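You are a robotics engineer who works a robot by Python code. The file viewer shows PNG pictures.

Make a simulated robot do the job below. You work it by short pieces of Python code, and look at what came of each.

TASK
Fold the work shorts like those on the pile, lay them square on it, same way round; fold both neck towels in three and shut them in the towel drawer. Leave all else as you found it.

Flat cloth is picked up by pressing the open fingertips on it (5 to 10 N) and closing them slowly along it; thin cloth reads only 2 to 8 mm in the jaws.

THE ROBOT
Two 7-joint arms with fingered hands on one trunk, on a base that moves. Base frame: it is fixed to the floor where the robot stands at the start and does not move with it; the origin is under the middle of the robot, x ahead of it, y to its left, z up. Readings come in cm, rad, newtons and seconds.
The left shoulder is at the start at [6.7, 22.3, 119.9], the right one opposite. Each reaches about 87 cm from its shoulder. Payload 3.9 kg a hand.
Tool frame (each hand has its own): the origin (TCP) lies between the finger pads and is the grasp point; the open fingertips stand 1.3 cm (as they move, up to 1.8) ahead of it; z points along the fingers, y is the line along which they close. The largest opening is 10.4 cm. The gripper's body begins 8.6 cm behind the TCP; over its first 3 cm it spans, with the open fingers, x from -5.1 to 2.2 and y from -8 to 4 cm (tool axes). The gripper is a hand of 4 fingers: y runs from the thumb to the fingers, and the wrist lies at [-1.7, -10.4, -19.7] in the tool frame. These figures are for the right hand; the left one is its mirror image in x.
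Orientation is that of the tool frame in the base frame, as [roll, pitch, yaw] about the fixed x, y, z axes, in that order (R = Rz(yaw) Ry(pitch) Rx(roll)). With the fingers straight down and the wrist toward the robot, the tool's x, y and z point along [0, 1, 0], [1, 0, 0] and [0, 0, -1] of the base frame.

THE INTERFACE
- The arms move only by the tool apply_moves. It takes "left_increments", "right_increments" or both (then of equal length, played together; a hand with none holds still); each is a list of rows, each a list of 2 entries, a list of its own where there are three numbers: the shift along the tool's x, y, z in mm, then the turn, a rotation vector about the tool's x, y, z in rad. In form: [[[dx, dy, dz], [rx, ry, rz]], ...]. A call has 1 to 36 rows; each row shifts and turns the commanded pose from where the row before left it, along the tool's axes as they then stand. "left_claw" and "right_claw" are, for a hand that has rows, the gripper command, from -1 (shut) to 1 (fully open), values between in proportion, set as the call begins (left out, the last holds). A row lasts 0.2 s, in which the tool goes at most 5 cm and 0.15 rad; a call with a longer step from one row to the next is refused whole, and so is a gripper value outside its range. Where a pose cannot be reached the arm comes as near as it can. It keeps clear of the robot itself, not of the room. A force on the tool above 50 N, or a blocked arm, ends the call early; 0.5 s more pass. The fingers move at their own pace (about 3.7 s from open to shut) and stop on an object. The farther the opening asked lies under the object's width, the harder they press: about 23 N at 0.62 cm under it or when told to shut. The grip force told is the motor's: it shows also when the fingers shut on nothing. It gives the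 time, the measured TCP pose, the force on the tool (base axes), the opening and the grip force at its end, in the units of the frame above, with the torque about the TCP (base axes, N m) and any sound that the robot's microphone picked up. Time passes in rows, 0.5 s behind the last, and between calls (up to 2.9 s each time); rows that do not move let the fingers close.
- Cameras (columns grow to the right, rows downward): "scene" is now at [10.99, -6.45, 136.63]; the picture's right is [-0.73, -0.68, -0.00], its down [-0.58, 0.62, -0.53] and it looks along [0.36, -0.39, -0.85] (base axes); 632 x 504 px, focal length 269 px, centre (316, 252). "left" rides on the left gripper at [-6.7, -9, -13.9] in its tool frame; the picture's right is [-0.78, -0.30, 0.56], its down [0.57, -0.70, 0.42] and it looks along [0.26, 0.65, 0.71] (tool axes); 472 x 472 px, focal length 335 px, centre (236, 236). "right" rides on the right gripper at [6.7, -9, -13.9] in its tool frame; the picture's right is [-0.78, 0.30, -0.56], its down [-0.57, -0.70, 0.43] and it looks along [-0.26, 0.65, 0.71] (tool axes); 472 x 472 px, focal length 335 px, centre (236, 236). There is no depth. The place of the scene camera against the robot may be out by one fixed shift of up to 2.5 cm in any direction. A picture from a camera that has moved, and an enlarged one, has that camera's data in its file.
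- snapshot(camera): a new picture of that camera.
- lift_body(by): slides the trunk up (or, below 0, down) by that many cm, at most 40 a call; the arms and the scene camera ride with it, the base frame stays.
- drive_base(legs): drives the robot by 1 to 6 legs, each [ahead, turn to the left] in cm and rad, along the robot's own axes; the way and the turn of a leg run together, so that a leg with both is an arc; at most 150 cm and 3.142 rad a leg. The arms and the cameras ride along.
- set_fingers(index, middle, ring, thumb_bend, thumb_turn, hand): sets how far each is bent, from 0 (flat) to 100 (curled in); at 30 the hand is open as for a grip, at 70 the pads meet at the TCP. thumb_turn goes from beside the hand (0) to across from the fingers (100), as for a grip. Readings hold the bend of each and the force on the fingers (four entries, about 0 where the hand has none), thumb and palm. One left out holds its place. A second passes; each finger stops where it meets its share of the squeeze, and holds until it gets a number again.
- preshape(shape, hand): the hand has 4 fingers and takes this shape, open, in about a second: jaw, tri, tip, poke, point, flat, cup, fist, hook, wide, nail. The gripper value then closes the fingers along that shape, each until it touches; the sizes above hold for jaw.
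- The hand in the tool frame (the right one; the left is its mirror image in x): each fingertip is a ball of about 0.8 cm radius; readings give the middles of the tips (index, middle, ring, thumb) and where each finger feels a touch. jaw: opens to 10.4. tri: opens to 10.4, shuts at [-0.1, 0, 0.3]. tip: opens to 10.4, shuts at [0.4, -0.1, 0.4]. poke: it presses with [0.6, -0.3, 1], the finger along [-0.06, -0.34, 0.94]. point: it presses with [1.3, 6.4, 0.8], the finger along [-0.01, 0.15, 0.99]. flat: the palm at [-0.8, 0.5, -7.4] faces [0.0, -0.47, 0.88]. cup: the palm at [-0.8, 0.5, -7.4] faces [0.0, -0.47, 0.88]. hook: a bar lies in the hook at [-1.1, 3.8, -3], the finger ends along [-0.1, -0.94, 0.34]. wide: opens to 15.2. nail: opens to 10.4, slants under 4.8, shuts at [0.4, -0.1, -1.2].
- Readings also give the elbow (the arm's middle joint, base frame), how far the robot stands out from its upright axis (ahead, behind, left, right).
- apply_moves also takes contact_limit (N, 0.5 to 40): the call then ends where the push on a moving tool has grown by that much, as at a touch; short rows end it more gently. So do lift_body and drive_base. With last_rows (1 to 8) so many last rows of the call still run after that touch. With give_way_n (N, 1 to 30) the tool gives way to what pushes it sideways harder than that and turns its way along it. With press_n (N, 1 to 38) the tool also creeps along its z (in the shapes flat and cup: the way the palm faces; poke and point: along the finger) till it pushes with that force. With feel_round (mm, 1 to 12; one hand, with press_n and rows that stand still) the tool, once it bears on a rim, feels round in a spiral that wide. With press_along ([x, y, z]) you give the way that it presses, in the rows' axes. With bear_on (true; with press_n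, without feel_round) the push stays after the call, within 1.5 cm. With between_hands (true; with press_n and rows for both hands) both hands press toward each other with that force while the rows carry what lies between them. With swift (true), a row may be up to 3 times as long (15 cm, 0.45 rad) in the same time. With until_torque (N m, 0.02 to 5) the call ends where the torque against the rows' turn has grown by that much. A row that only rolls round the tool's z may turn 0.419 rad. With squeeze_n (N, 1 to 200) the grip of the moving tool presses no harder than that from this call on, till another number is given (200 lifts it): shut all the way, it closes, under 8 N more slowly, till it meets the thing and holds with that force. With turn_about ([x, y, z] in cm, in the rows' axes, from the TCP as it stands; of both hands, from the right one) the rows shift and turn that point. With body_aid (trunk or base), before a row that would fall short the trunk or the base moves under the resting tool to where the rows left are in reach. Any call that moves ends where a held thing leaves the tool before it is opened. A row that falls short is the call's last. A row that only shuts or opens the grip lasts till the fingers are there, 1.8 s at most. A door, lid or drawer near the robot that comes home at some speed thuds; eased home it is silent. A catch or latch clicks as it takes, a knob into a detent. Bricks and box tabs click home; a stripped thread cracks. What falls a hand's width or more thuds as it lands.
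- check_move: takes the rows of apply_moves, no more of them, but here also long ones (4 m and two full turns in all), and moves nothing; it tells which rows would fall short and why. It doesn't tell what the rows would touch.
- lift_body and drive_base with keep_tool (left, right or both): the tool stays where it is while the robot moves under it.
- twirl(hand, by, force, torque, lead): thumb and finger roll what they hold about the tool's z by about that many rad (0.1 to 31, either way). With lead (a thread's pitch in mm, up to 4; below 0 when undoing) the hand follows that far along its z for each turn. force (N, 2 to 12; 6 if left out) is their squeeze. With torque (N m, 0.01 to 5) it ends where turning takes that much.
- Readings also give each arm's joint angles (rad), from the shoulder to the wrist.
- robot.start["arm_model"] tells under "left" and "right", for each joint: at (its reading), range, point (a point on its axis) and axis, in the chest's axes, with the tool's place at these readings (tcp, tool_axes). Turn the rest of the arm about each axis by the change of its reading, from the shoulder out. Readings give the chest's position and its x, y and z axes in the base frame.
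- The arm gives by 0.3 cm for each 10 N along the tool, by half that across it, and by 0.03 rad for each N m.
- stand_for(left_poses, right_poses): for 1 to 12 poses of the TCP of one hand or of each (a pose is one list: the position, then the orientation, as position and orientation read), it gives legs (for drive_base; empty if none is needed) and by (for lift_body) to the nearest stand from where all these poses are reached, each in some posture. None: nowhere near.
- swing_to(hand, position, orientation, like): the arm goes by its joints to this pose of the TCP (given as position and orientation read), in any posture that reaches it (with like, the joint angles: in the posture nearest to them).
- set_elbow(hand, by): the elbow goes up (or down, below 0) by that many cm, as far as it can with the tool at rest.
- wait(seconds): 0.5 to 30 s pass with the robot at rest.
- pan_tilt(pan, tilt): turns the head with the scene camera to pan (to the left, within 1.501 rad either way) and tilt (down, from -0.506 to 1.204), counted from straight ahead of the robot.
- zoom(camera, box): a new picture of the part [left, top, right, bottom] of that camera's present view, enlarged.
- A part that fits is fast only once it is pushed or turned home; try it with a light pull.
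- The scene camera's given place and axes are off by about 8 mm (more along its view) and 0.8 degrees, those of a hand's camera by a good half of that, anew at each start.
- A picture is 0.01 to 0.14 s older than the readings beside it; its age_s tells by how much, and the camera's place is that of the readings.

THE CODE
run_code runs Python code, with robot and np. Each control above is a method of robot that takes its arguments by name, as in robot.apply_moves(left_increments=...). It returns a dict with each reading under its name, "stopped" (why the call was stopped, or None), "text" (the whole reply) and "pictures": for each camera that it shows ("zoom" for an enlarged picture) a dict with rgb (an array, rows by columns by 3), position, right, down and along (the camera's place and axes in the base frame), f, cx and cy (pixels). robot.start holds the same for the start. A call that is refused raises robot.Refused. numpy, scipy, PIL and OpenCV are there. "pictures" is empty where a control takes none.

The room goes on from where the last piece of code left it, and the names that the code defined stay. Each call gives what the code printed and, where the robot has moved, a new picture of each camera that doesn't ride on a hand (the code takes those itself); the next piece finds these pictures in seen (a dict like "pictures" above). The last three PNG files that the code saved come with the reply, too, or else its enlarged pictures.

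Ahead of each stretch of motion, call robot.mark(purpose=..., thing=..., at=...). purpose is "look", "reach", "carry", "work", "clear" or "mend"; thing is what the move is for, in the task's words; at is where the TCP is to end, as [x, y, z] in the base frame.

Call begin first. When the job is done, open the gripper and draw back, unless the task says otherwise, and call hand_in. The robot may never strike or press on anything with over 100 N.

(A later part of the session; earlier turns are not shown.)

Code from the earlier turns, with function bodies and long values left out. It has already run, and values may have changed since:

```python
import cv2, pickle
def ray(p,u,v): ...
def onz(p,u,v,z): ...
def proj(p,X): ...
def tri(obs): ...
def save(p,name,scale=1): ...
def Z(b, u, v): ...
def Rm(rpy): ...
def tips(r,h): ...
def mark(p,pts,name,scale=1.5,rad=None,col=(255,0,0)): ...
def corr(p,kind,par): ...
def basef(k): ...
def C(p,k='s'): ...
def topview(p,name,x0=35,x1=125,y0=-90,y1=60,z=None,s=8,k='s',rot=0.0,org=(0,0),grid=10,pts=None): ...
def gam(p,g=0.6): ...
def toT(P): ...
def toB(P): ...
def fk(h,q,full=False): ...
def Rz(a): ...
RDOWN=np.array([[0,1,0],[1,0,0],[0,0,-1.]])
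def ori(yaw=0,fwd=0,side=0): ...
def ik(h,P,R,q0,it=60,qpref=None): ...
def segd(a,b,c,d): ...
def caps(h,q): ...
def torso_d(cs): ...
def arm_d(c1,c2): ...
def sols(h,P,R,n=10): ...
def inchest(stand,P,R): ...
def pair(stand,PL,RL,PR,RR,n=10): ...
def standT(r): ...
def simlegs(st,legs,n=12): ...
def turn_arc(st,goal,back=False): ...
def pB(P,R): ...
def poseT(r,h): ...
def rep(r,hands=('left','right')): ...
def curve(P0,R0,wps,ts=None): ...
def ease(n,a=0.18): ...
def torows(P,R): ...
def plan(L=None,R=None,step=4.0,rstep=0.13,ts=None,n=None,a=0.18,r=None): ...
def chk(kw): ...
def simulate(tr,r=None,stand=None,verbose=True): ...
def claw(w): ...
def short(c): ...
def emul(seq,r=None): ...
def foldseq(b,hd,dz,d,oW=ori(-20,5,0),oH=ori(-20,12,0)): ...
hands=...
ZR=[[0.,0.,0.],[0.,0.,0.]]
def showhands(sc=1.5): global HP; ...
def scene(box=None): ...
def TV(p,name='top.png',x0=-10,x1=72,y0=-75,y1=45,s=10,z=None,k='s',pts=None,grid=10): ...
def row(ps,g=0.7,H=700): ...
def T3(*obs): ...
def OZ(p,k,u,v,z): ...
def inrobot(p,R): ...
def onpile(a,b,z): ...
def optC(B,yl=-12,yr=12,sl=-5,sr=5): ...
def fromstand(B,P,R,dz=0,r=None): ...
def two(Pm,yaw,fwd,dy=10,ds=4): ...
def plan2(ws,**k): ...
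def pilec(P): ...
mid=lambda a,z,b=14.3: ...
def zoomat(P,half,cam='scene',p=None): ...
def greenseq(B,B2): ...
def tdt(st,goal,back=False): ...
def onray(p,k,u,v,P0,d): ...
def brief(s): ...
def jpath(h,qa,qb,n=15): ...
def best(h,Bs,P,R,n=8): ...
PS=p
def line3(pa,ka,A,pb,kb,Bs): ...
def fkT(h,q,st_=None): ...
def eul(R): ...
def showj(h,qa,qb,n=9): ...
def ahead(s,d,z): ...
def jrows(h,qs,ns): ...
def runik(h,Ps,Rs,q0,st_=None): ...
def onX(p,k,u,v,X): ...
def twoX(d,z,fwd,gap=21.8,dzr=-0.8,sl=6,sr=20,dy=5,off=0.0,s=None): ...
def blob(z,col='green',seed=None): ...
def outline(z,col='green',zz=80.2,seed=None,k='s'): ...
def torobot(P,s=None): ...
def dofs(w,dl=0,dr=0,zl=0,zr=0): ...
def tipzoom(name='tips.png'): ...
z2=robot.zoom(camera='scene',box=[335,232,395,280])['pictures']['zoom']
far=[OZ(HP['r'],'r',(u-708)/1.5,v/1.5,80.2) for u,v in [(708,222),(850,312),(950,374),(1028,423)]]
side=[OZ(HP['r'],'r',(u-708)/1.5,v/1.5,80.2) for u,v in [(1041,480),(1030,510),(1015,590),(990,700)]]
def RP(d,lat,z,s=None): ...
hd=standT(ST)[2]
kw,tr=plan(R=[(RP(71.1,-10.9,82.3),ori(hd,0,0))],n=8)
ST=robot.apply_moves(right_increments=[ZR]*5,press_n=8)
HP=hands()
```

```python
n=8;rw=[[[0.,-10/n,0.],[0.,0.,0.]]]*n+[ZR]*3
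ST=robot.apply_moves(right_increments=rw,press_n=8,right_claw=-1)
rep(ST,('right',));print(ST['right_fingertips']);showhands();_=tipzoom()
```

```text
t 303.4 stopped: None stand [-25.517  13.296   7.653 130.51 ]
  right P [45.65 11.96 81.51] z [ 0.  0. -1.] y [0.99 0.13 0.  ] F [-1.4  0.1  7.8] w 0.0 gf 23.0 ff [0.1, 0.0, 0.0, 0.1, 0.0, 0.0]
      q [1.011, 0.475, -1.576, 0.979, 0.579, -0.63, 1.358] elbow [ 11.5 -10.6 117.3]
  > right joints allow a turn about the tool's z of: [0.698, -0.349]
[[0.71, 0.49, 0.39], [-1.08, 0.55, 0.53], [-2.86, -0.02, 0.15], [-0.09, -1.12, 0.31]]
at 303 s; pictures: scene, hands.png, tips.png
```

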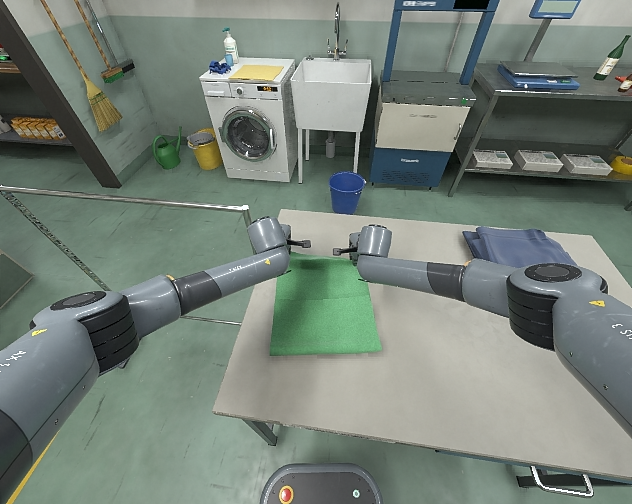

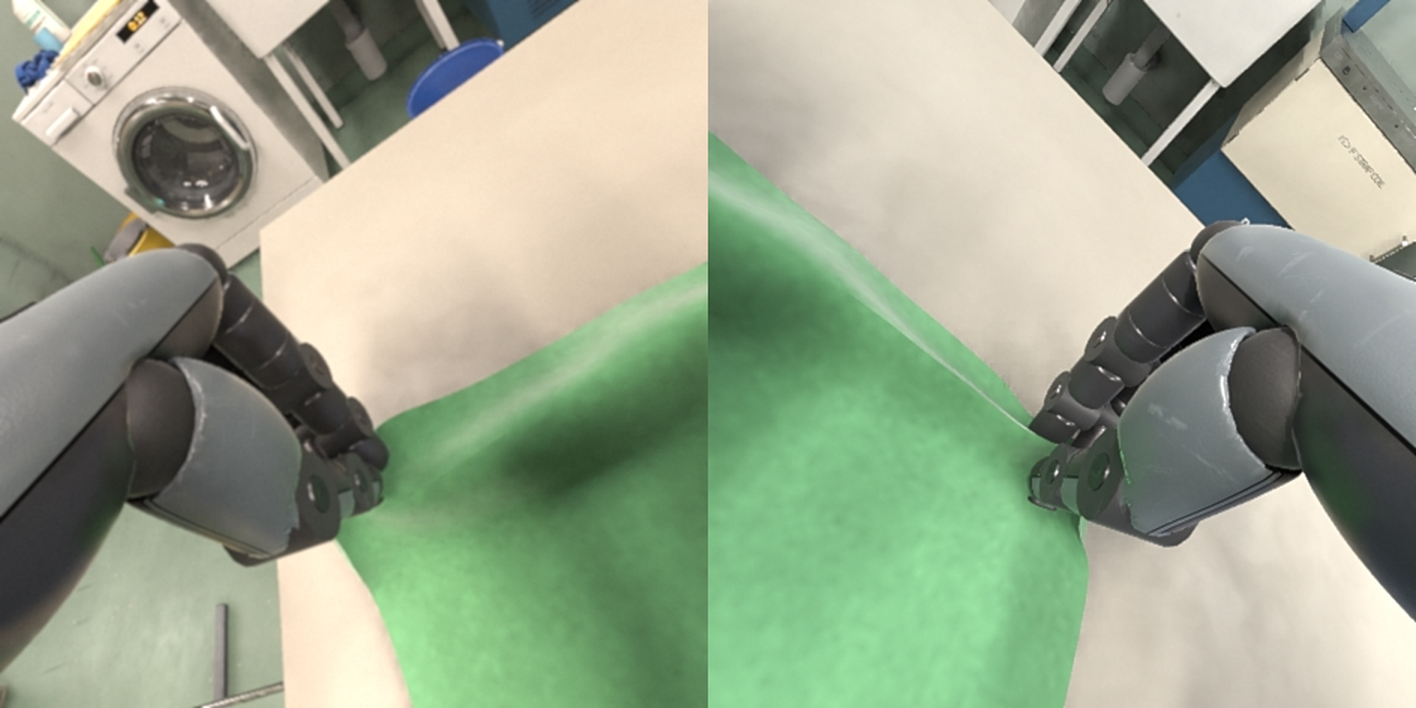

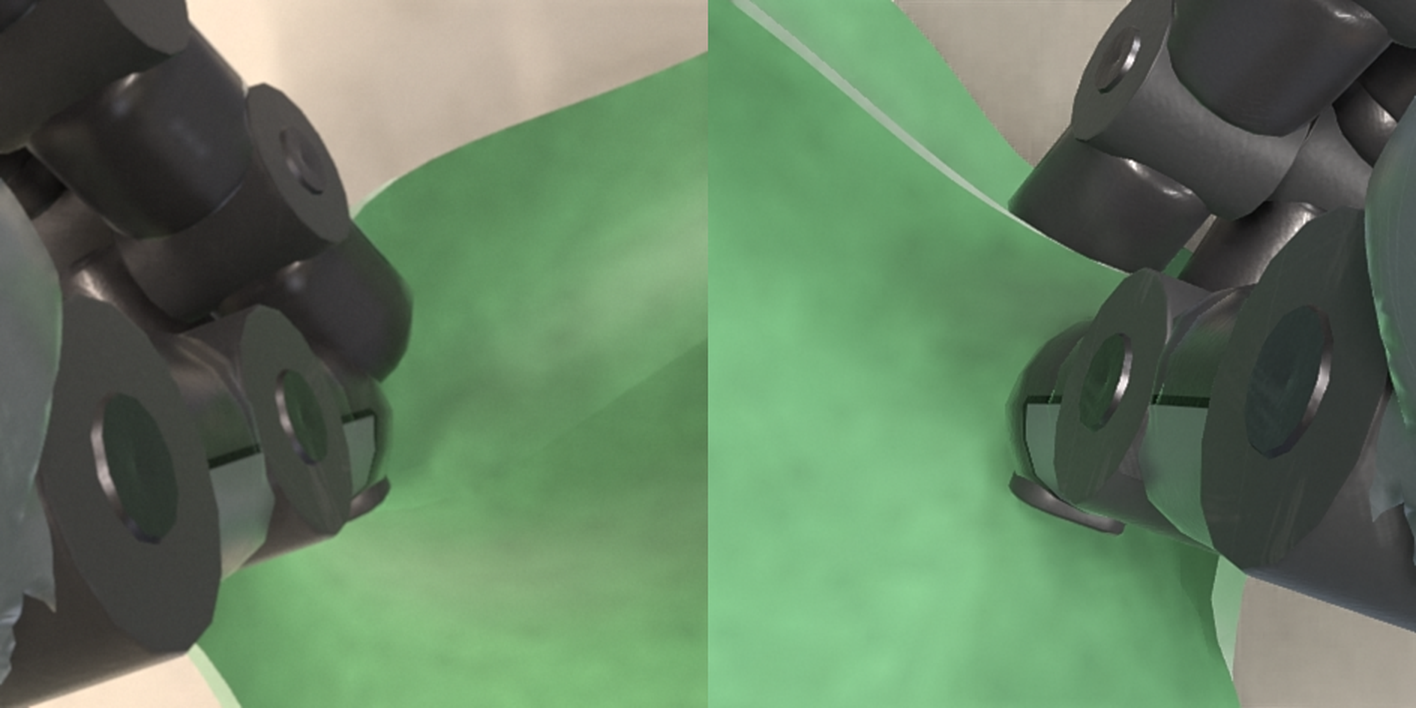

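```python
def W2(dl,dr,zl,zr,fwd,ll=10.3,lr=-11.4,dy=0,ds=0):
    hd=standT(ST)[2];E=lambda y,sd:ori(hd,fwd,0)@RDOWN.T@ori(y,0,sd)
    return (RP(dl,ll,zl),E(-dy,-ds)),(RP(dr,lr,zr),E(dy,ds))
wsA=[W2(67.5,66.5,88.5,87.0,8,lr=-11.2),W2(58,58,93.2,92,18,lr=-11.3)]
wsB=[W2(49,50,89.3,88.8,25,lr=-11.5),W2(43.6,45.1,83.6,83.6,30,lr=-11.7)]
kw,tr=plan2(wsA+wsB,step=2.3);print(len(kw['left_increments']));c=chk(kw);log,q=simulate(tr)
z=scene([200,190,440,420])
O=torobot(outline(z,seed=RP(48,0,80.7),zz=80.6))
print('near L',O[np.argmax(-O[:,0]+O[:,1])].round(1),'near R',O[np.argmax(-O[:,0]-O[:,1])].round(1))
for d in (55,50,45):
    s_=O[np.abs(O[:,0]-d)<0.6]
    if len(s_): print(d,s_[:,1].min().round(1),s_[:,1].max().round(1))
```

```text
17
check: every row is in reach
left fingertips at the last pose, as now bent (base frame): [[71.6, 25.9, 83.2], [72.4, 27.7, 83.4], [71.7, 29.5, 83.6], [70.9, 26.6, 82.9]]
right fingertips at the last pose, as now bent (base frame): [[73.3, 5.2, 83.0], [73.4, 3.4, 83.0], [72.7, 1.6, 83.1], [71.9, 4.4, 82.3]]
ik err 0.04 arm-arm 1.4 torso L,R 5.5 7.7 {'left': array([ 0.243,  0.83 , -1.41 ,  1.812, -0.92 , -1.163,  1.995]), 'right': array([ 0.509,  0.898, -1.673,  1.819, -0.786, -1.255,  2.157])}
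near L [41.4 12.6] near R [ 42.  -15.2]
55 -14.5 12.9
50 -14.6 12.7
45 -14.9 11.4
at 303 s; pictures: scene, 491_zoom.png
```

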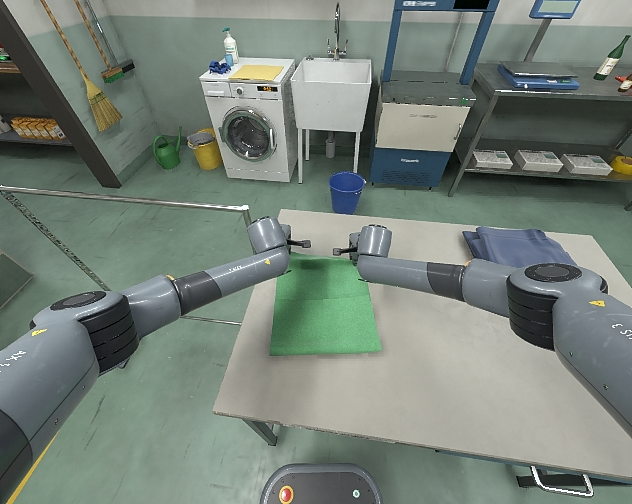

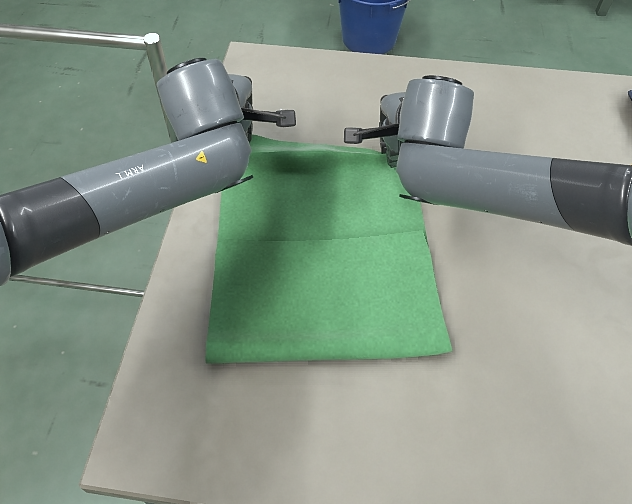

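```python
robot.mark(purpose='work',thing='green neck towel: fold the far third over',at=[float(x) for x in toB(RP(43.8,10.3,83.6))])
ws=[W2(67.5,66.5,88.5,87.0,8,lr=-11.2,dy=2,ds=1),W2(58,58,93.2,92,18,lr=-11.3,dy=4,ds=2),W2(49.5,50.5,89.3,88.8,25,lr=-11.6,ll=10.1,dy=4,ds=2),W2(44.2,45.9,83.8,83.8,30,lr=-11.9,ll=10.0,dy=4,ds=2)]
kw,tr=plan2(ws,step=2.2);c=robot.check_move(**kw);print(short(c))
if 'every row' in c['text']: ST=robot.apply_moves(**kw)
rep(ST);showhands()
z=scene([220,230,420,400]);save(z,'a.png',1.5)
```

```text
every row is in reach
t 307.4 stopped: None stand [-25.372  13.276   7.658 130.51 ]
  left P [17.02 29.03 83.78] z [ 0.5   0.03 -0.87] y [0.87 0.04 0.5 ] F [-0.1 -1.2 -0.4] w 0.0 gf 22.6 ff [0.0, 0.0, 0.0, 0.1, 0.0, 0.0]
      q [0.204, 0.848, -1.344, 1.812, -0.962, -1.04, 1.962] elbow [-17.6  56.5 109.9]
  right P [21.49  7.53 83.29] z [ 0.49  0.1  -0.87] y [0.85 0.18 0.49] F [-0.1  0.7  0.4] w 0.0 gf 23.4 ff [0.0, 0.0, 0.0, 0.0, 0.0, 0.1]
      q [0.454, 0.929, -1.592, 1.799, -0.852, -1.122, 2.131] elbow [ -0.9 -26.7 113.4]
  > left joints allow a turn about the tool's z of: [5.411, -2.269]
  > right joints allow a turn about the tool's z of: [2.443, -2.269]
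at 307 s; pictures: scene, hands.png, a.png
```

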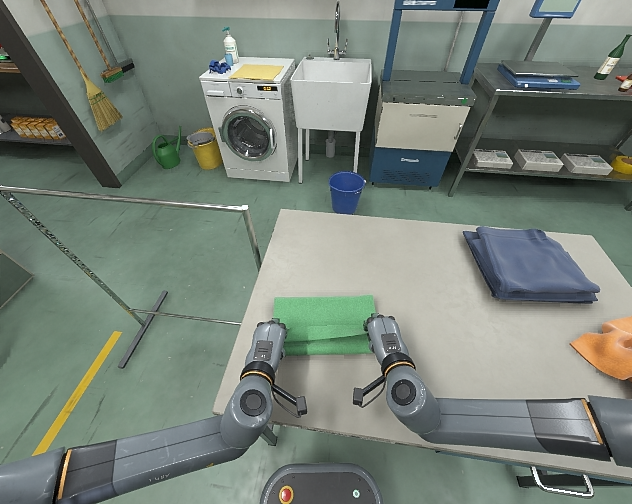

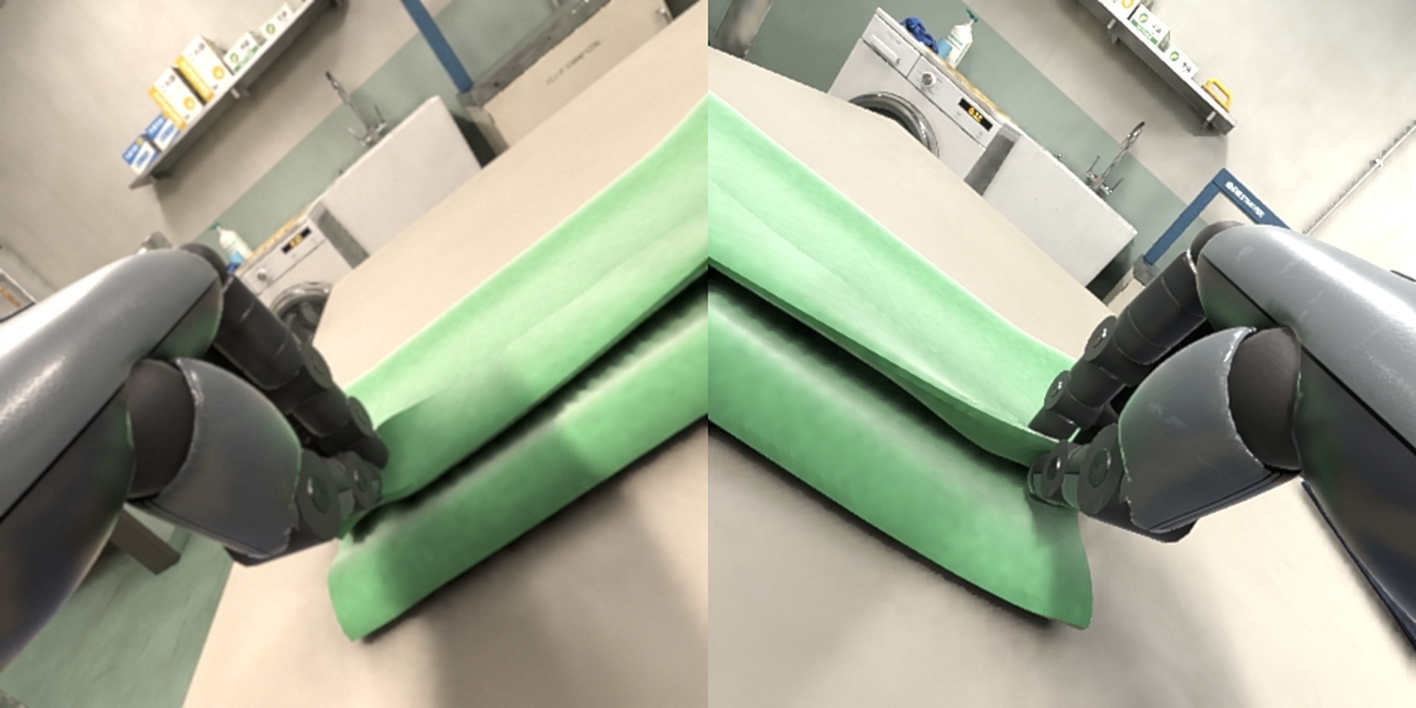

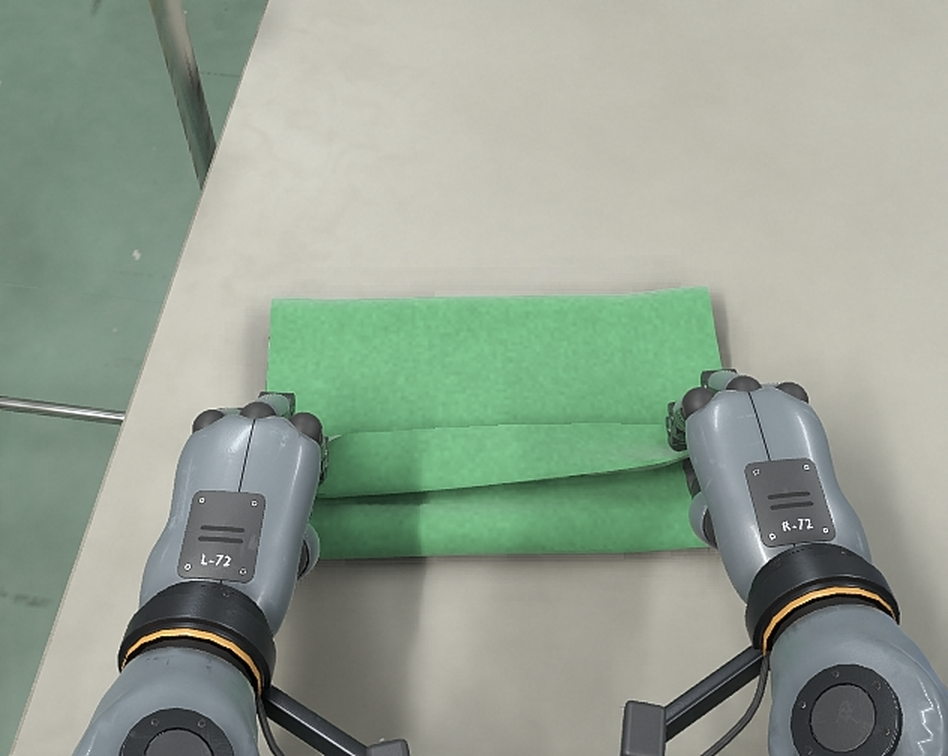

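```python
for nm,u,v,zz in [('farL',272,299,81.5),('farM',500,295,81.5),('farR',709,288,81.5),('nearL',320,559,80.7),('nearM',500,554,80.7),('nearR',715,547,80.7),('freeL',340,435,82.5),('freeM',500,425,82.5),('freeR',665,425,82.5),('creaseL',330,497,83),('creaseM',500,486,83),('creaseR',680,463,83)]:
    print(nm,torobot(OZ(z,'s',u/1.5,v/1.5,zz)).round(1))
print(torobot(OZ(HP['l'],'l',355/1.5,638/1.5,80.2)),torobot(OZ(HP['r'],'r',(1088-708)/1.5,628/1.5,80.2)))
print(torobot(toT(tips(ST,'left'))).round(1),toT(tips(ST,'left'))[:,2].round(1),torobot(toT(tips(ST,'right'))).round(1),toT(tips(ST,'right'))[:,2].round(1))
```

```text
farL [[56.8 13. ]]
farM [[57.  -1.6]]
farR [[ 57.4 -15.1]]
nearL [[40.5  8.9]]
nearM [[40.8 -1.1]]
nearR [[ 41.  -13.1]]
freeL [[47.1  8. ]]
freeM [[47.5 -1.2]]
freeR [[ 47.4 -10.9]]
creaseL [[43.2  8.3]]
creaseM [[43.7 -1.1]]
creaseR [[ 45.  -11.4]]
[[40.954 12.881]] [[ 42.588 -15.49 ]]
[[44.2  9.3]
 [45.  11. ]
 [44.4 12.9]
 [43.5 10. ]] [83.5 83.7 83.9 83.2] [[ 46.3 -11.2]
 [ 46.7 -13. ]
 [ 45.9 -14.8]
 [ 44.9 -12.1]] [83.2 83.2 83.2 82.6]
at 307 s; pictures: none, as the robot has not moved
```

```python
robot.mark(purpose='clear',thing='green neck towel',at=[float(x) for x in toB(RP(38,10,86))])
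kw,tr=plan2([W2(44.8,46.0,83.9,83.9,2,lr=-11.9,ll=10.0,dy=2,ds=1)],n=7,a=0.3)
for h in ('left','right'): kw[h+'_increments']=[ZR]*2+kw[h+'_increments']
print(short(robot.check_move(**kw)))
ST=robot.apply_moves(**kw,left_claw=claw(4.2),right_claw=claw(4.2))
rep(ST);showhands()
z=scene([220,230,420,400]);save(z,'a.png',1.5)
```

```text
every row is in reach
t 310.6 stopped: None stand [-25.354  13.289   7.658 130.48 ]
  left P [17.76 29.19 83.82] z [ 0.04 -0.02 -1.  ] y [0.99 0.1  0.04] F [-0.2 -0.4 -0.4] w 4.26 gf 0.0 ff [0.0, 0.0, 0.1, 0.1, 0.0, 0.0]
      q [0.358, 0.869, -1.269, 2.0, -0.12, -1.108, 1.511] elbow [-13.5  57.1 111.6]
  right P [21.74  7.6  83.88] z [ 0.03  0.02 -1.  ] y [0.98 0.17 0.04] F [-0.3 -0.3 -0.5] w 4.2 gf 0.0 ff [0.0, 0.0, 0.0, 0.0, 0.1, 0.0]
      q [0.648, 1.004, -1.557, 2.009, -0.059, -1.037, 1.749] elbow [  2.9 -26.8 117.5]
  > left joints allow a turn about the tool's z of: [6.283, -1.222]
  > right joints allow a turn about the tool's z of: [1.745, -6.283]
at 311 s; pictures: scene, hands.png, a.png
```

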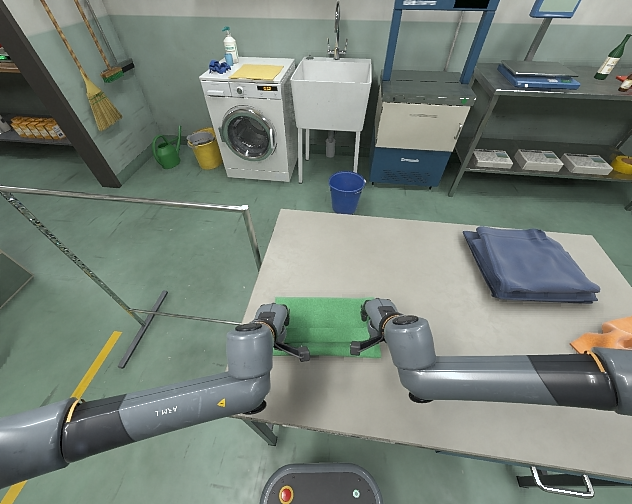

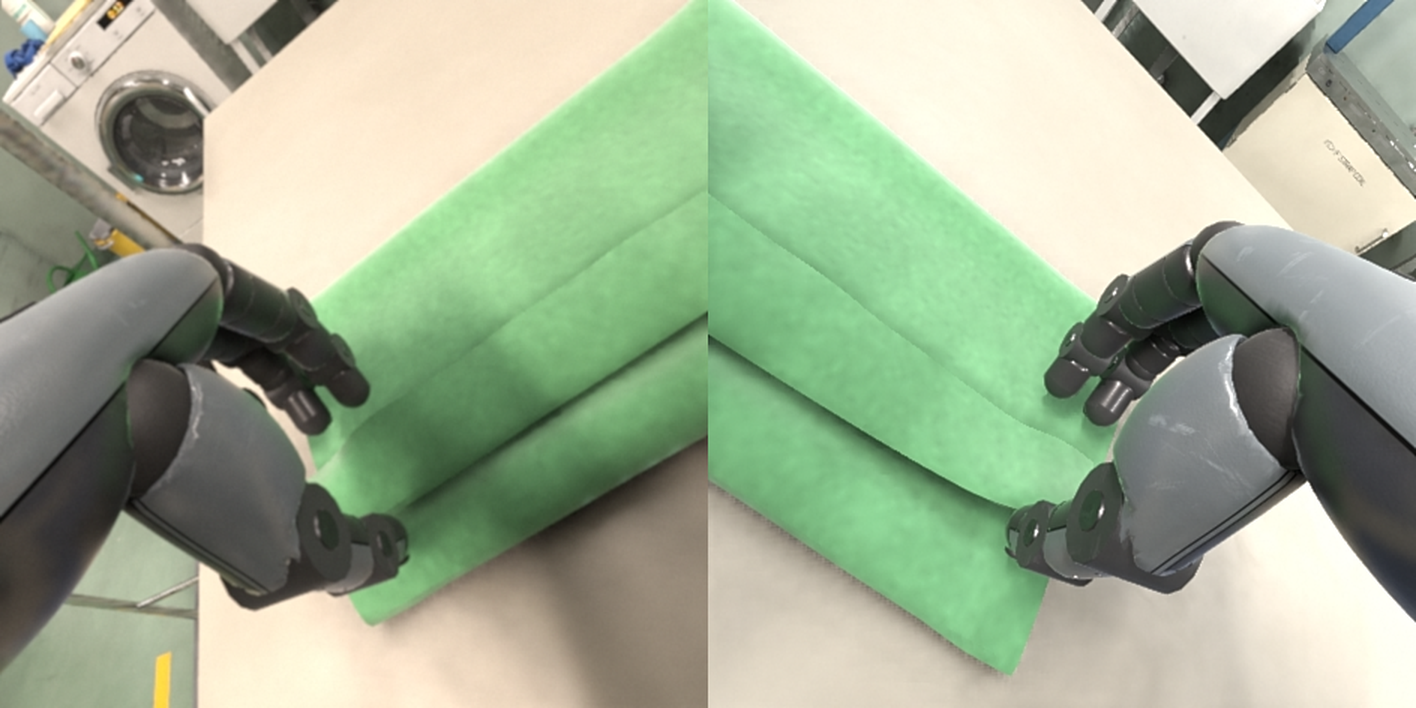

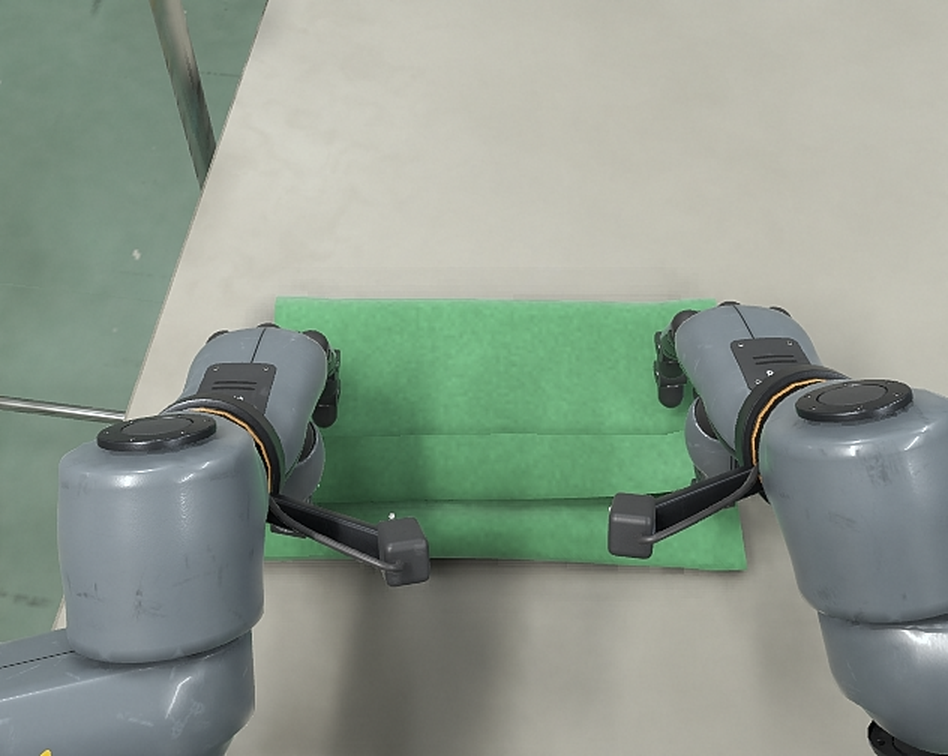

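```python
zl=robot.zoom(camera='left',box=[190,180,410,400])['pictures']['zoom'];zr=robot.zoom(camera='right',box=[70,190,290,410])['pictures']['zoom']
def enh(p,g=2.2):
    a=p['rgb'].astype(float);l=a.mean(2);b=cv2.GaussianBlur(l,(0,0),12);return np.clip(a+g*(cv2.GaussianBlur(l,(0,0),1.0)-b)[...,None],0,255)
save(np.hstack([enh(zl),enh(zr)]),'hands.png',1.5)
S_free=np.array([(325,436),(400,434),(480,432),(560,434),(640,434),(688,431)])/1.5
S_cr=np.array([(320,503),(400,502),(500,500),(600,497),(690,492)])/1.5
for nm,A,Bs in [('free',[(350,430),(420,385),(500,330),(600,257),(700,195)],S_free),('crease',[(410,510),(500,453),(600,386),(700,318)],S_cr)]:
    print('L',nm,[(torobot(o[0]).round(1).tolist()[0],float(o[0][2]),float(o[1])) for o in line3(HP['l'],'l',np.array(A)/1.5,z,'s',Bs)])
for nm,A,Bs in [('free',[(1075,445),(1000,410),(900,335),(800,255),(712,198)],S_free),('crease',[(1010,507),(920,462),(820,402),(712,338)],S_cr)]:
    print('R',nm,[(torobot(o[0]).round(1).tolist()[0],float(o[0][2]),float(o[1])) for o in line3(HP['r'],'r',(np.array(A)-[708,0])/1.5,z,'s',Bs)])
print(torobot(toT(tips(ST,'left'))).round(1),toT(tips(ST,'left'))[:,2].round(1),torobot(toT(tips(ST,'right'))).round(1),toT(tips(ST,'right'))[:,2].round(1))
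```

```text
L free [([45.2, 8.8], 85.6, 0.36), ([47.0, 6.8], 82.5, 0.01), ([47.3, 3.1], 82.1, 0.03), ([47.0, -1.1], 82.6, 0.02), ([47.1, -4.7], 82.2, 0.0)]
L crease [([42.4, 8.7], 83.6, 0.07), ([43.8, 5.8], 80.6, 0.02), ([42.6, 2.0], 83.4, 0.02), ([42.1, -0.9], 84.7, 0.01)]
R free [([46.1, -11.8], 84.4, 0.11), ([47.4, -9.7], 81.6, 0.02), ([47.2, -5.1], 81.9, 0.01), ([47.1, -1.1], 82.5, 0.01), ([47.5, 2.3], 81.7, 0.01)]
R crease [([41.3, -9.5], 87.5, 0.0), ([42.2, -7.6], 84.9, 0.04), ([42.3, -4.8], 84.6, 0.01), ([42.8, -1.5], 83.0, 0.0)]
[[47.8  9.1]
 [47.8 11.1]
 [47.8 13.1]
 [41.9 10.1]] [83.5 83.5 83.9 83.4] [[ 48.8 -10.9]
 [ 48.8 -12.9]
 [ 49.  -14.9]
 [ 42.8 -12.1]] [83.6 83.5 83.9 83.5]
at 311 s; pictures: hands.png
```

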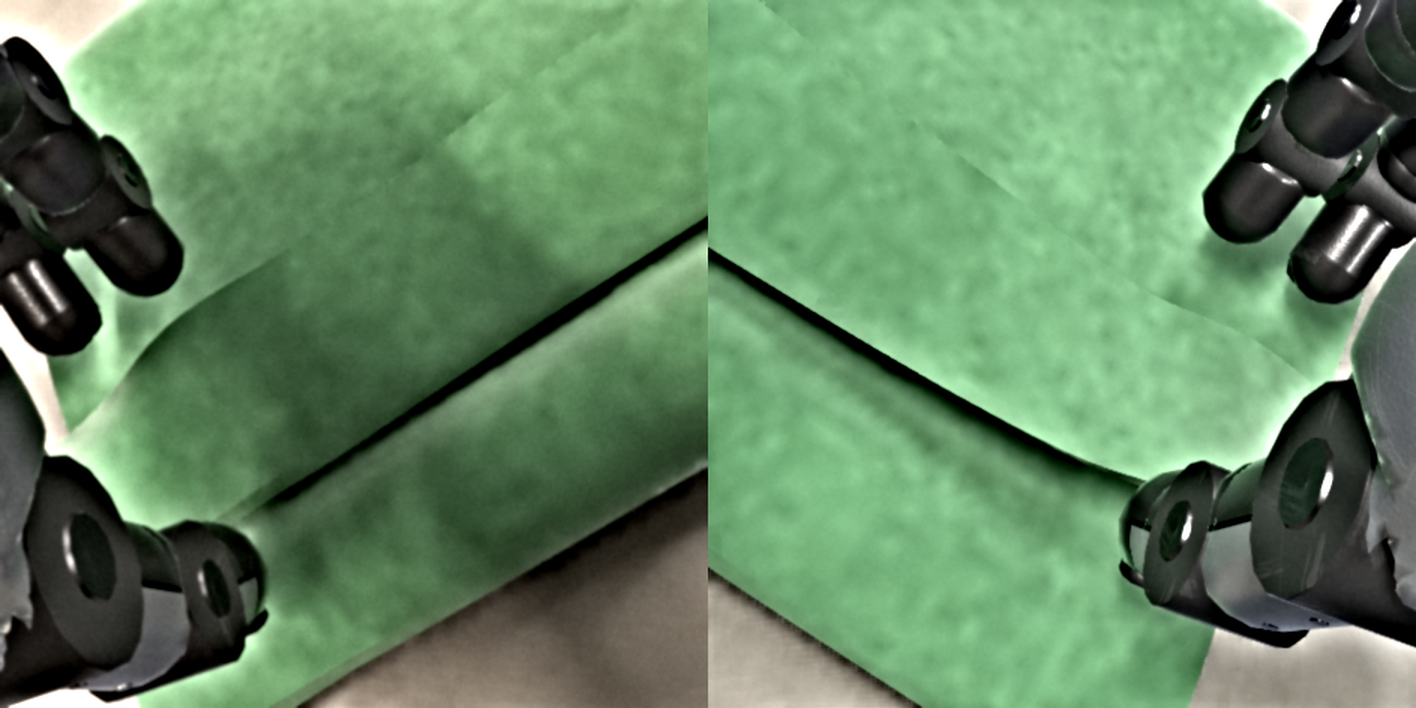

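```python
robot.mark(purpose='work',thing='green neck towel: brush the turned-back edge flat',at=[float(x) for x in toB(RP(36,10,85))])
ws=[W2(45.6,45.8,83.5,83.5,-6,lr=-11.2,ll=9.4,dy=2,ds=0),W2(42.5,42.6,83.5,83.5,-8,lr=-11.2,ll=9.4,dy=2,ds=0),W2(39,39,83.8,83.8,-8,lr=-11.2,ll=9.4,dy=3,ds=0),W2(36,36,84.2,84.2,-8,lr=-11.4,ll=9.6,dy=4,ds=0)]
kw,tr=plan2(ws,n=12);c=chk(kw);log,q=simulate(tr)
if 'every row' in c['text']:
    ST=robot.apply_moves(**kw)
    rep(ST);showhands()
    z=scene([220,230,420,400]);save(z,'a.png',1.5)
```

```text
check: every row is in reach
left fingertips at the last pose, as now bent (base frame): [[66.7, 24.9, 83.4], [66.9, 26.9, 83.4], [67.1, 29.0, 83.8], [61.0, 26.3, 84.3]]
right fingertips at the last pose, as now bent (base frame): [[66.6, 6.1, 83.4], [66.8, 4.1, 83.4], [66.9, 2.0, 83.8], [60.8, 4.9, 84.4]]
ik err 0.04 arm-arm 0.9 torso L,R 8.6 10.0 {'left': array([ 0.302,  0.936, -1.329,  2.203, -0.022, -1.24 ,  1.463]), 'right': array([ 0.606,  1.077, -1.634,  2.237,  0.017, -1.155,  1.71 ])}
t 313.4 stopped: None stand [-25.372  13.276   7.658 130.6  ]
  left P [ 8.99 27.62 84.27] z [-0.14 -0.01 -0.99] y [ 0.99  0.06 -0.14] F [-0.5 -0.8 -0.5] w 4.26 gf 0.1 ff [0.0, 0.0, 0.1, 0.0, 0.1, 0.0]
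      q [0.309, 0.937, -1.339, 2.203, -0.028, -1.244, 1.466] elbow [-15.5  58.5 112.5]
  right P [11.9   6.82 84.18] z [-0.14 -0.02 -0.99] y [ 0.97  0.2  -0.14] F [ 0.2 -0.2 -0.3] w 4.2 gf 0.0 ff [0.0, 0.1, 0.0, 0.0, 0.0, 0.0]
      q [0.588, 1.07, -1.618, 2.231, 0.01, -1.161, 1.705] elbow [  1.1 -28.6 118. ]
  > left joints allow a turn about the tool's z of: [1.222, -1.047]
  > right joints allow a turn about the tool's z of: [1.396, -5.236]
at 313 s; pictures: scene, hands.png, a.png
```

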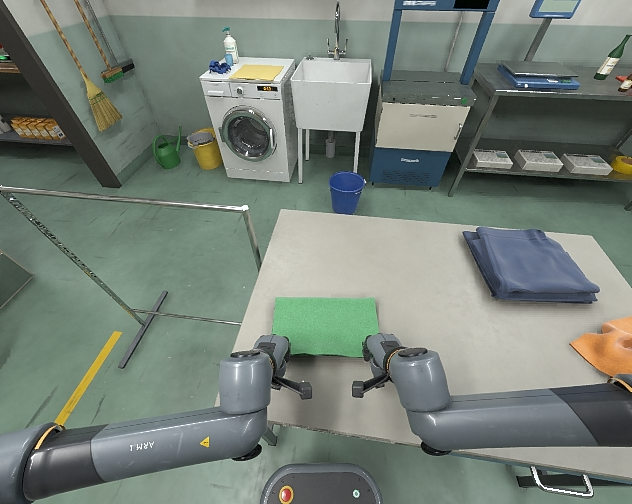

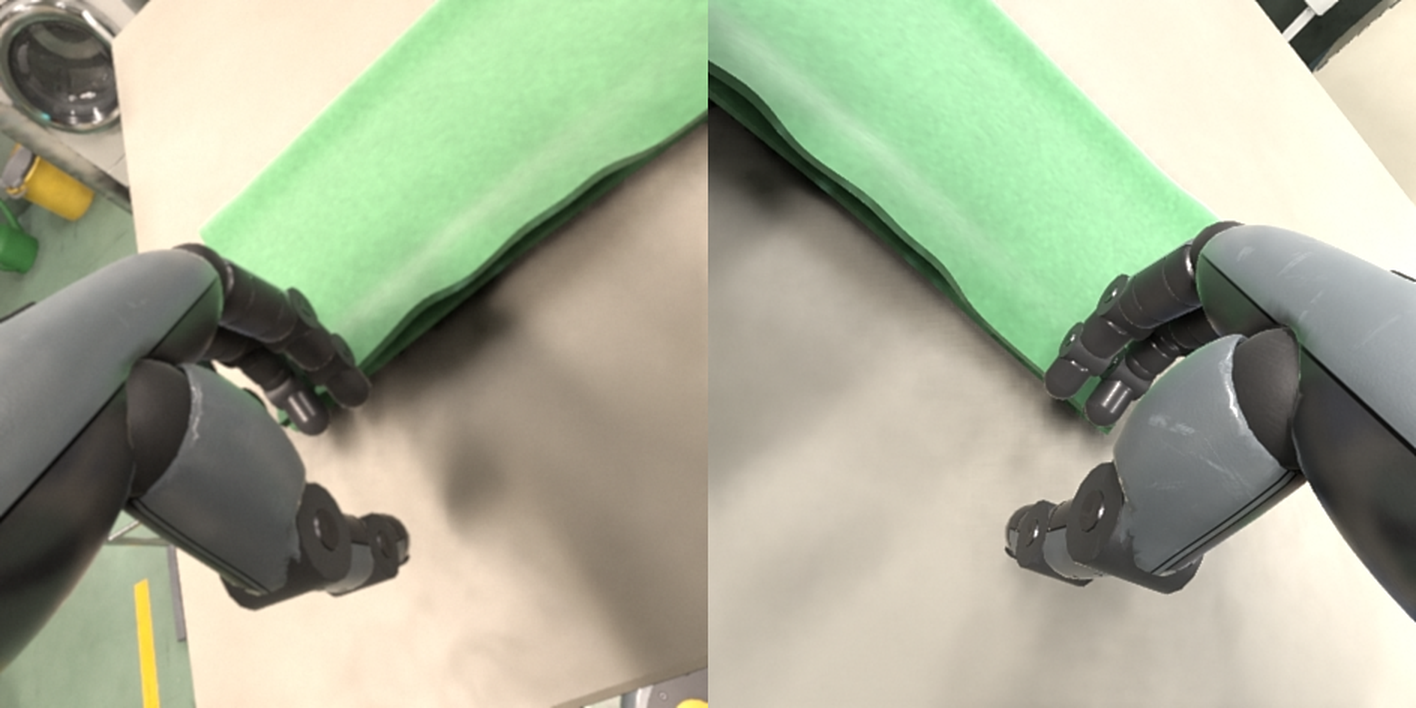

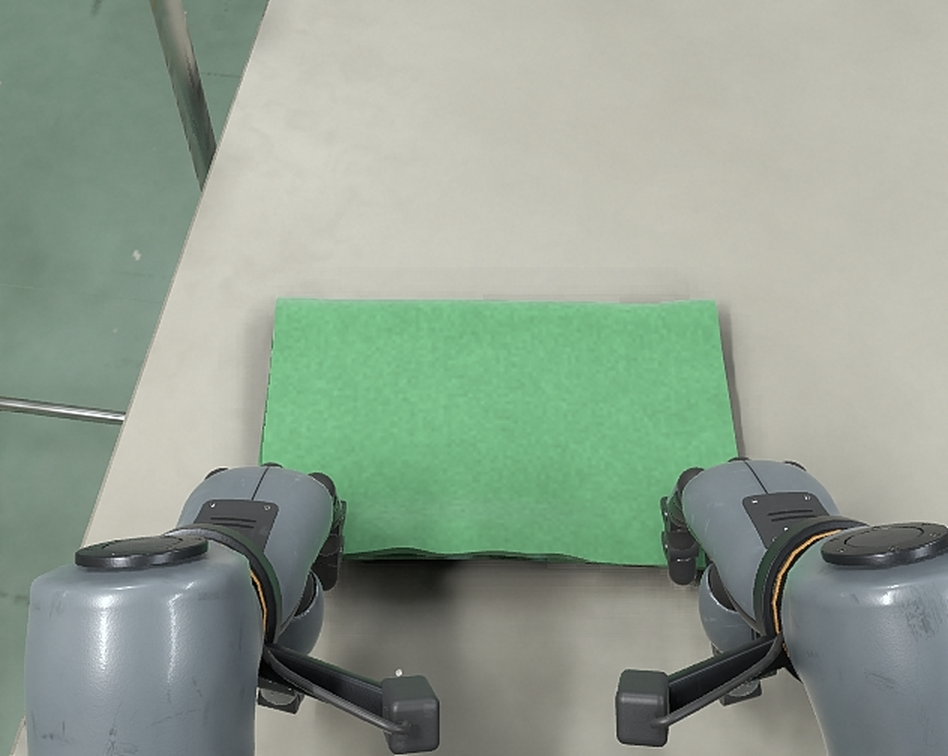

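```python
robot.mark(purpose='clear',thing='green neck towel',at=[float(x) for x in toB(RP(50,17,100))])
kw,tr=plan2([W2(38,38,90,90,-3,ll=12,lr=-14,dy=3),W2(50,52,100,100,10,ll=16,lr=-18,dy=0)],step=3.5);print(short(robot.check_move(**kw)))
ST=robot.apply_moves(**kw);rep(ST)
p=scene();TV(p,'top.png',x0=-8,x1=72,y0=-75,y1=45,s=11,grid=5)
```

```text
every row is in reach
t 315.7 stopped: None stand [-25.425  13.289   7.658 130.43 ]
  left P [22.07 35.9  99.94] z [ 0.16  0.02 -0.99] y [0.98 0.13 0.16] F [-0.1 -0.7 -0.5] w 4.26 gf 0.0 ff [0.0, 0.0, 0.1, 0.0, 0.0, 0.0]
      q [0.454, 1.19, -1.026, 2.337, 0.131, -1.197, 1.433] elbow [-13.7  62.6 120.1]
  right P [ 28.63   2.36 100.05] z [ 0.17  0.02 -0.98] y [0.98 0.13 0.18] F [-0.1  0.1 -0.6] w 4.2 gf 0.1 ff [0.1, 0.0, 0.0, 0.0, 0.1, 0.0]
      q [0.822, 1.365, -1.395, 2.302, 0.169, -1.044, 1.651] elbow [  1.9 -31.7 127.7]
  > left joints allow a turn about the tool's z of: [1.047, -1.396]
  > right joints allow a turn about the tool's z of: [1.571, -0.873]
at 316 s; pictures: scene, top.png
```

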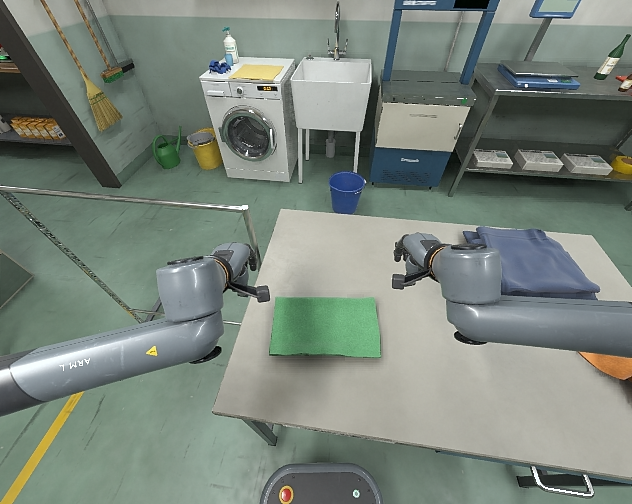

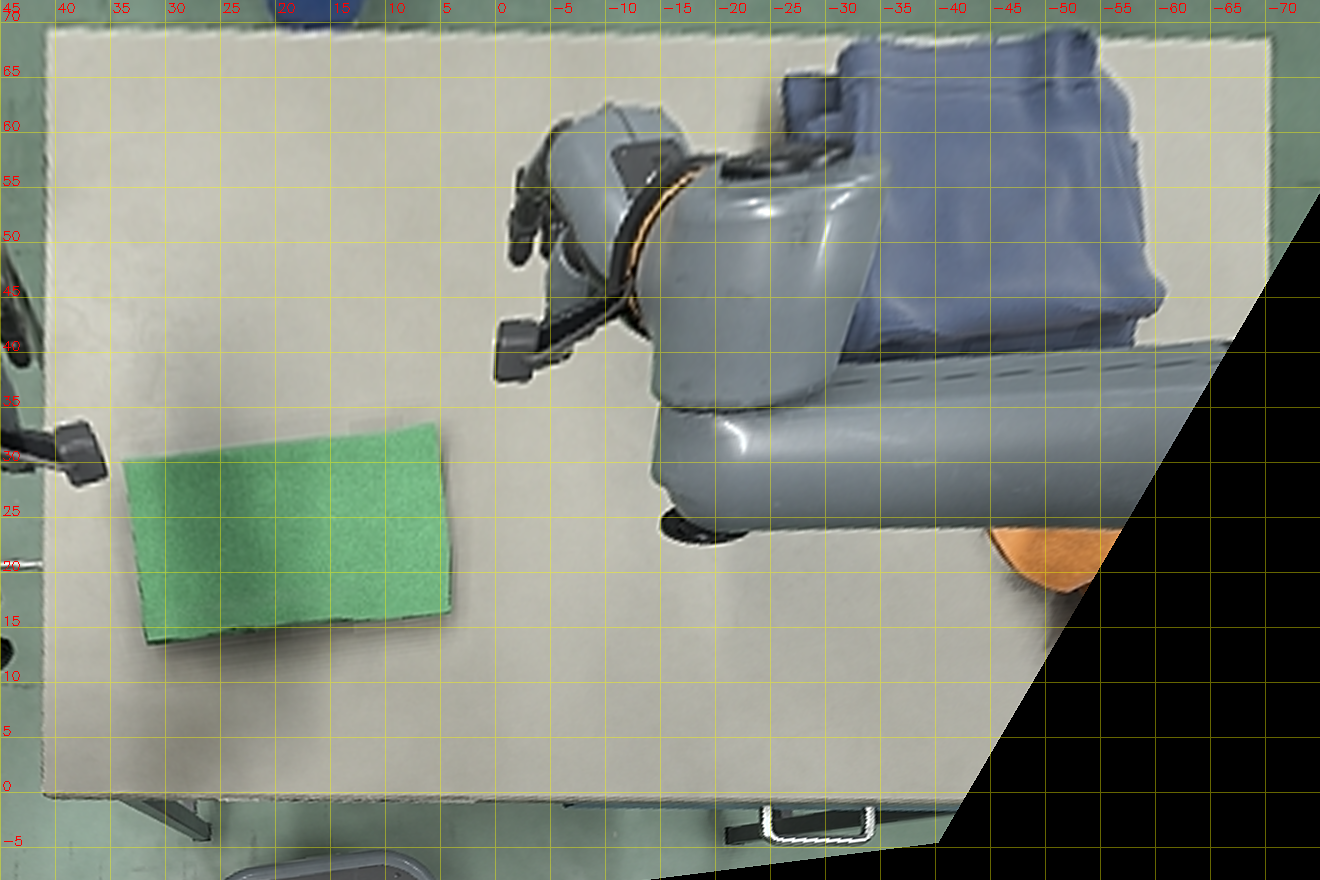

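```python
TV(PS,'top.png',x0=-8,x1=72,y0=-80,y1=15,s=12,grid=5)
O1=np.array([25.6,-43.5]);O2=np.array([36.4,-66.8]);nrm=np.array([np.cos(np.radians(25)),np.sin(np.radians(25))]);tv=np.array([-nrm[1],nrm[0]])
PL_=np.r_[O1-nrm*3.3-tv*2.4,81.4];PR_=np.r_[O2-nrm*3.3+tv*2.4,81.4]
for s in ([-22,-25,-20,130.5],[-24,-32,-15,130.5],[-26,-40,-8,130.5],[-28,-50,0,130.5],[-24,-28,-20,130.5]):
    print(s,pair(s,PL_,ori(20,0,0),PR_,ori(25,0,0)),brief(emul([(s,(PL_+[0,0,10],ori(20,0,0)),(PR_+[0,0,10],ori(25,0,0))),(s,(PL_,ori(20,0,0)),(PR_,ori(25,0,0)))])))
```

```text
[-22, -25, -20, 130.5] (8, 10, array([ 0.1,  1.4,  0.1,  9.8, 11.5, 11.5])) every row is in reach
[-24, -32, -15, 130.5] (9, 10, array([ 1.4,  1.4,  6.9, 19.1, 11.5, 11.5])) every row is in reach
[-26, -40, -8, 130.5] (9, 10, array([ 1.5,  1.5,  4.1,  3.3, 11.5, 11.5])) every row is in reach
[-28, -50, 0, 130.5] (7, 9, array([ 1.4,  1.4,  2.4, 15.9, 11.5, 11.5])) every row is in reach
[-24, -28, -20, 130.5] (8, 10, array([-1.9,  1.5, -1.9,  8. , 11.5, 11.5])) every row is in reach
at 316 s; pictures: scene, top.png
```

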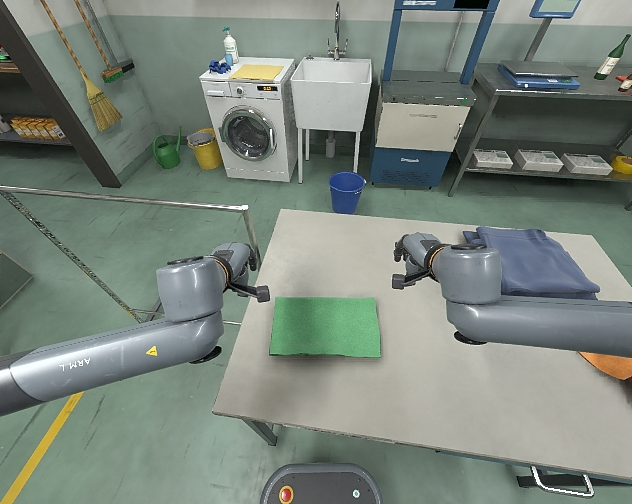

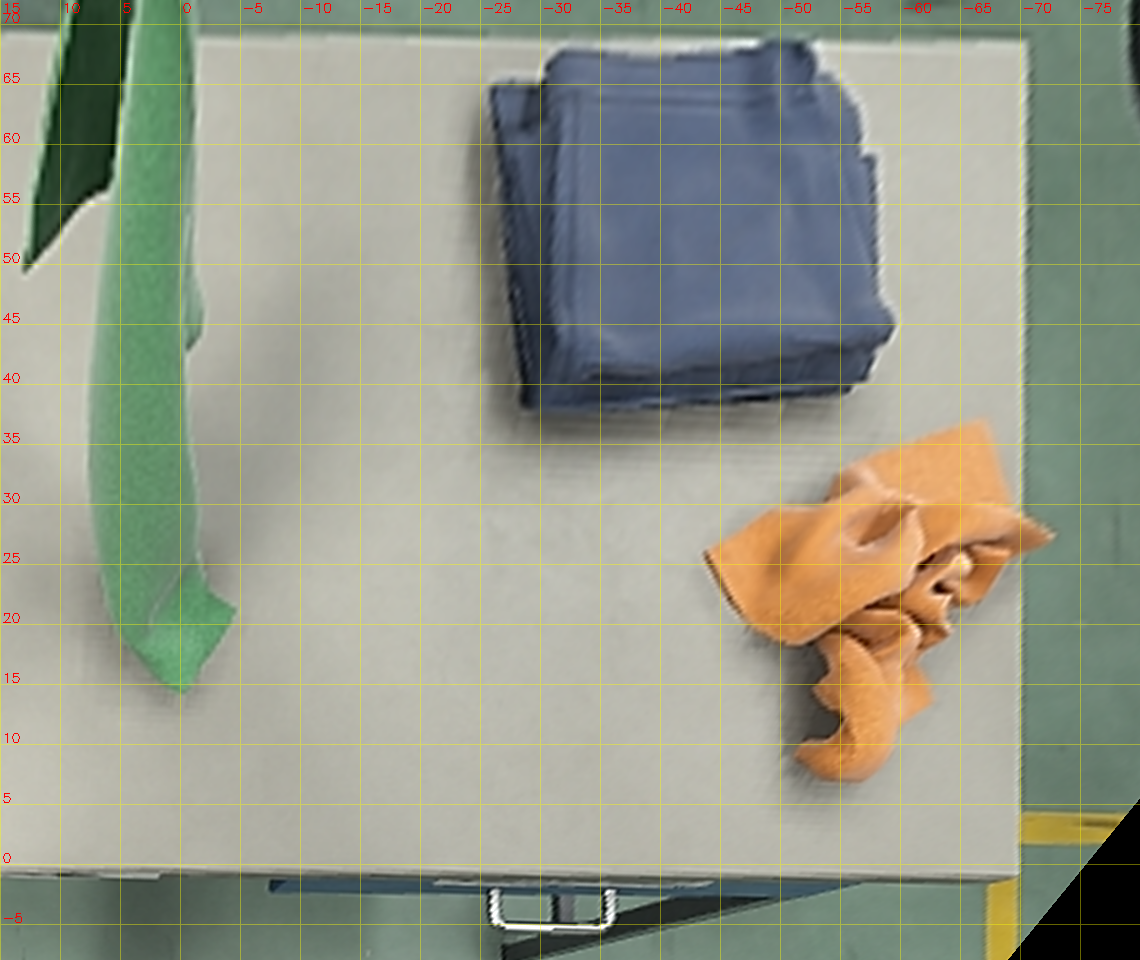

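```python
legs=tdt(standT(ST),[-24,-33,-15]);print(np.round(legs,2))
robot.mark(purpose='reach',thing='orange neck towel',at=[float(x) for x in toB(PL_)])
ST=robot.drive_base(legs=legs);rep(ST);showhands()
z=zoomat([24,-58,82],55);save(z,'a.png',1.5)
```

```text
[[ 0.   -1.67]
 [46.31  0.  ]
 [ 0.    1.28]]
t 326.0 stopped: None stand [-24.741 -32.755 -15.127 130.53 ]
  left P [ 27.81 -30.28  99.84] z [ 0.16 -0.05 -0.99] y [ 0.95 -0.26  0.17] F [-0.4 -0.8 -0.4] w 4.26 gf 0.1 ff [0.0, 0.1, 0.0, 0.0, 0.1, 0.1]
      q [0.461, 1.194, -1.038, 2.335, 0.122, -1.192, 1.443] elbow [  5.2   8.2 120.3]
  right P [ 20.83 -63.69 100.01] z [ 0.17 -0.04 -0.98] y [ 0.95 -0.26  0.17] F [ 0.2  0.3 -0.2] w 4.2 gf 0.0 ff [0.0, 0.1, 0.0, 0.1, 0.0, 0.0]
      q [0.817, 1.363, -1.393, 2.302, 0.168, -1.045, 1.651] elbow [-17.1 -84.7 127.7]
at 326 s; pictures: scene, hands.png, a.png
```

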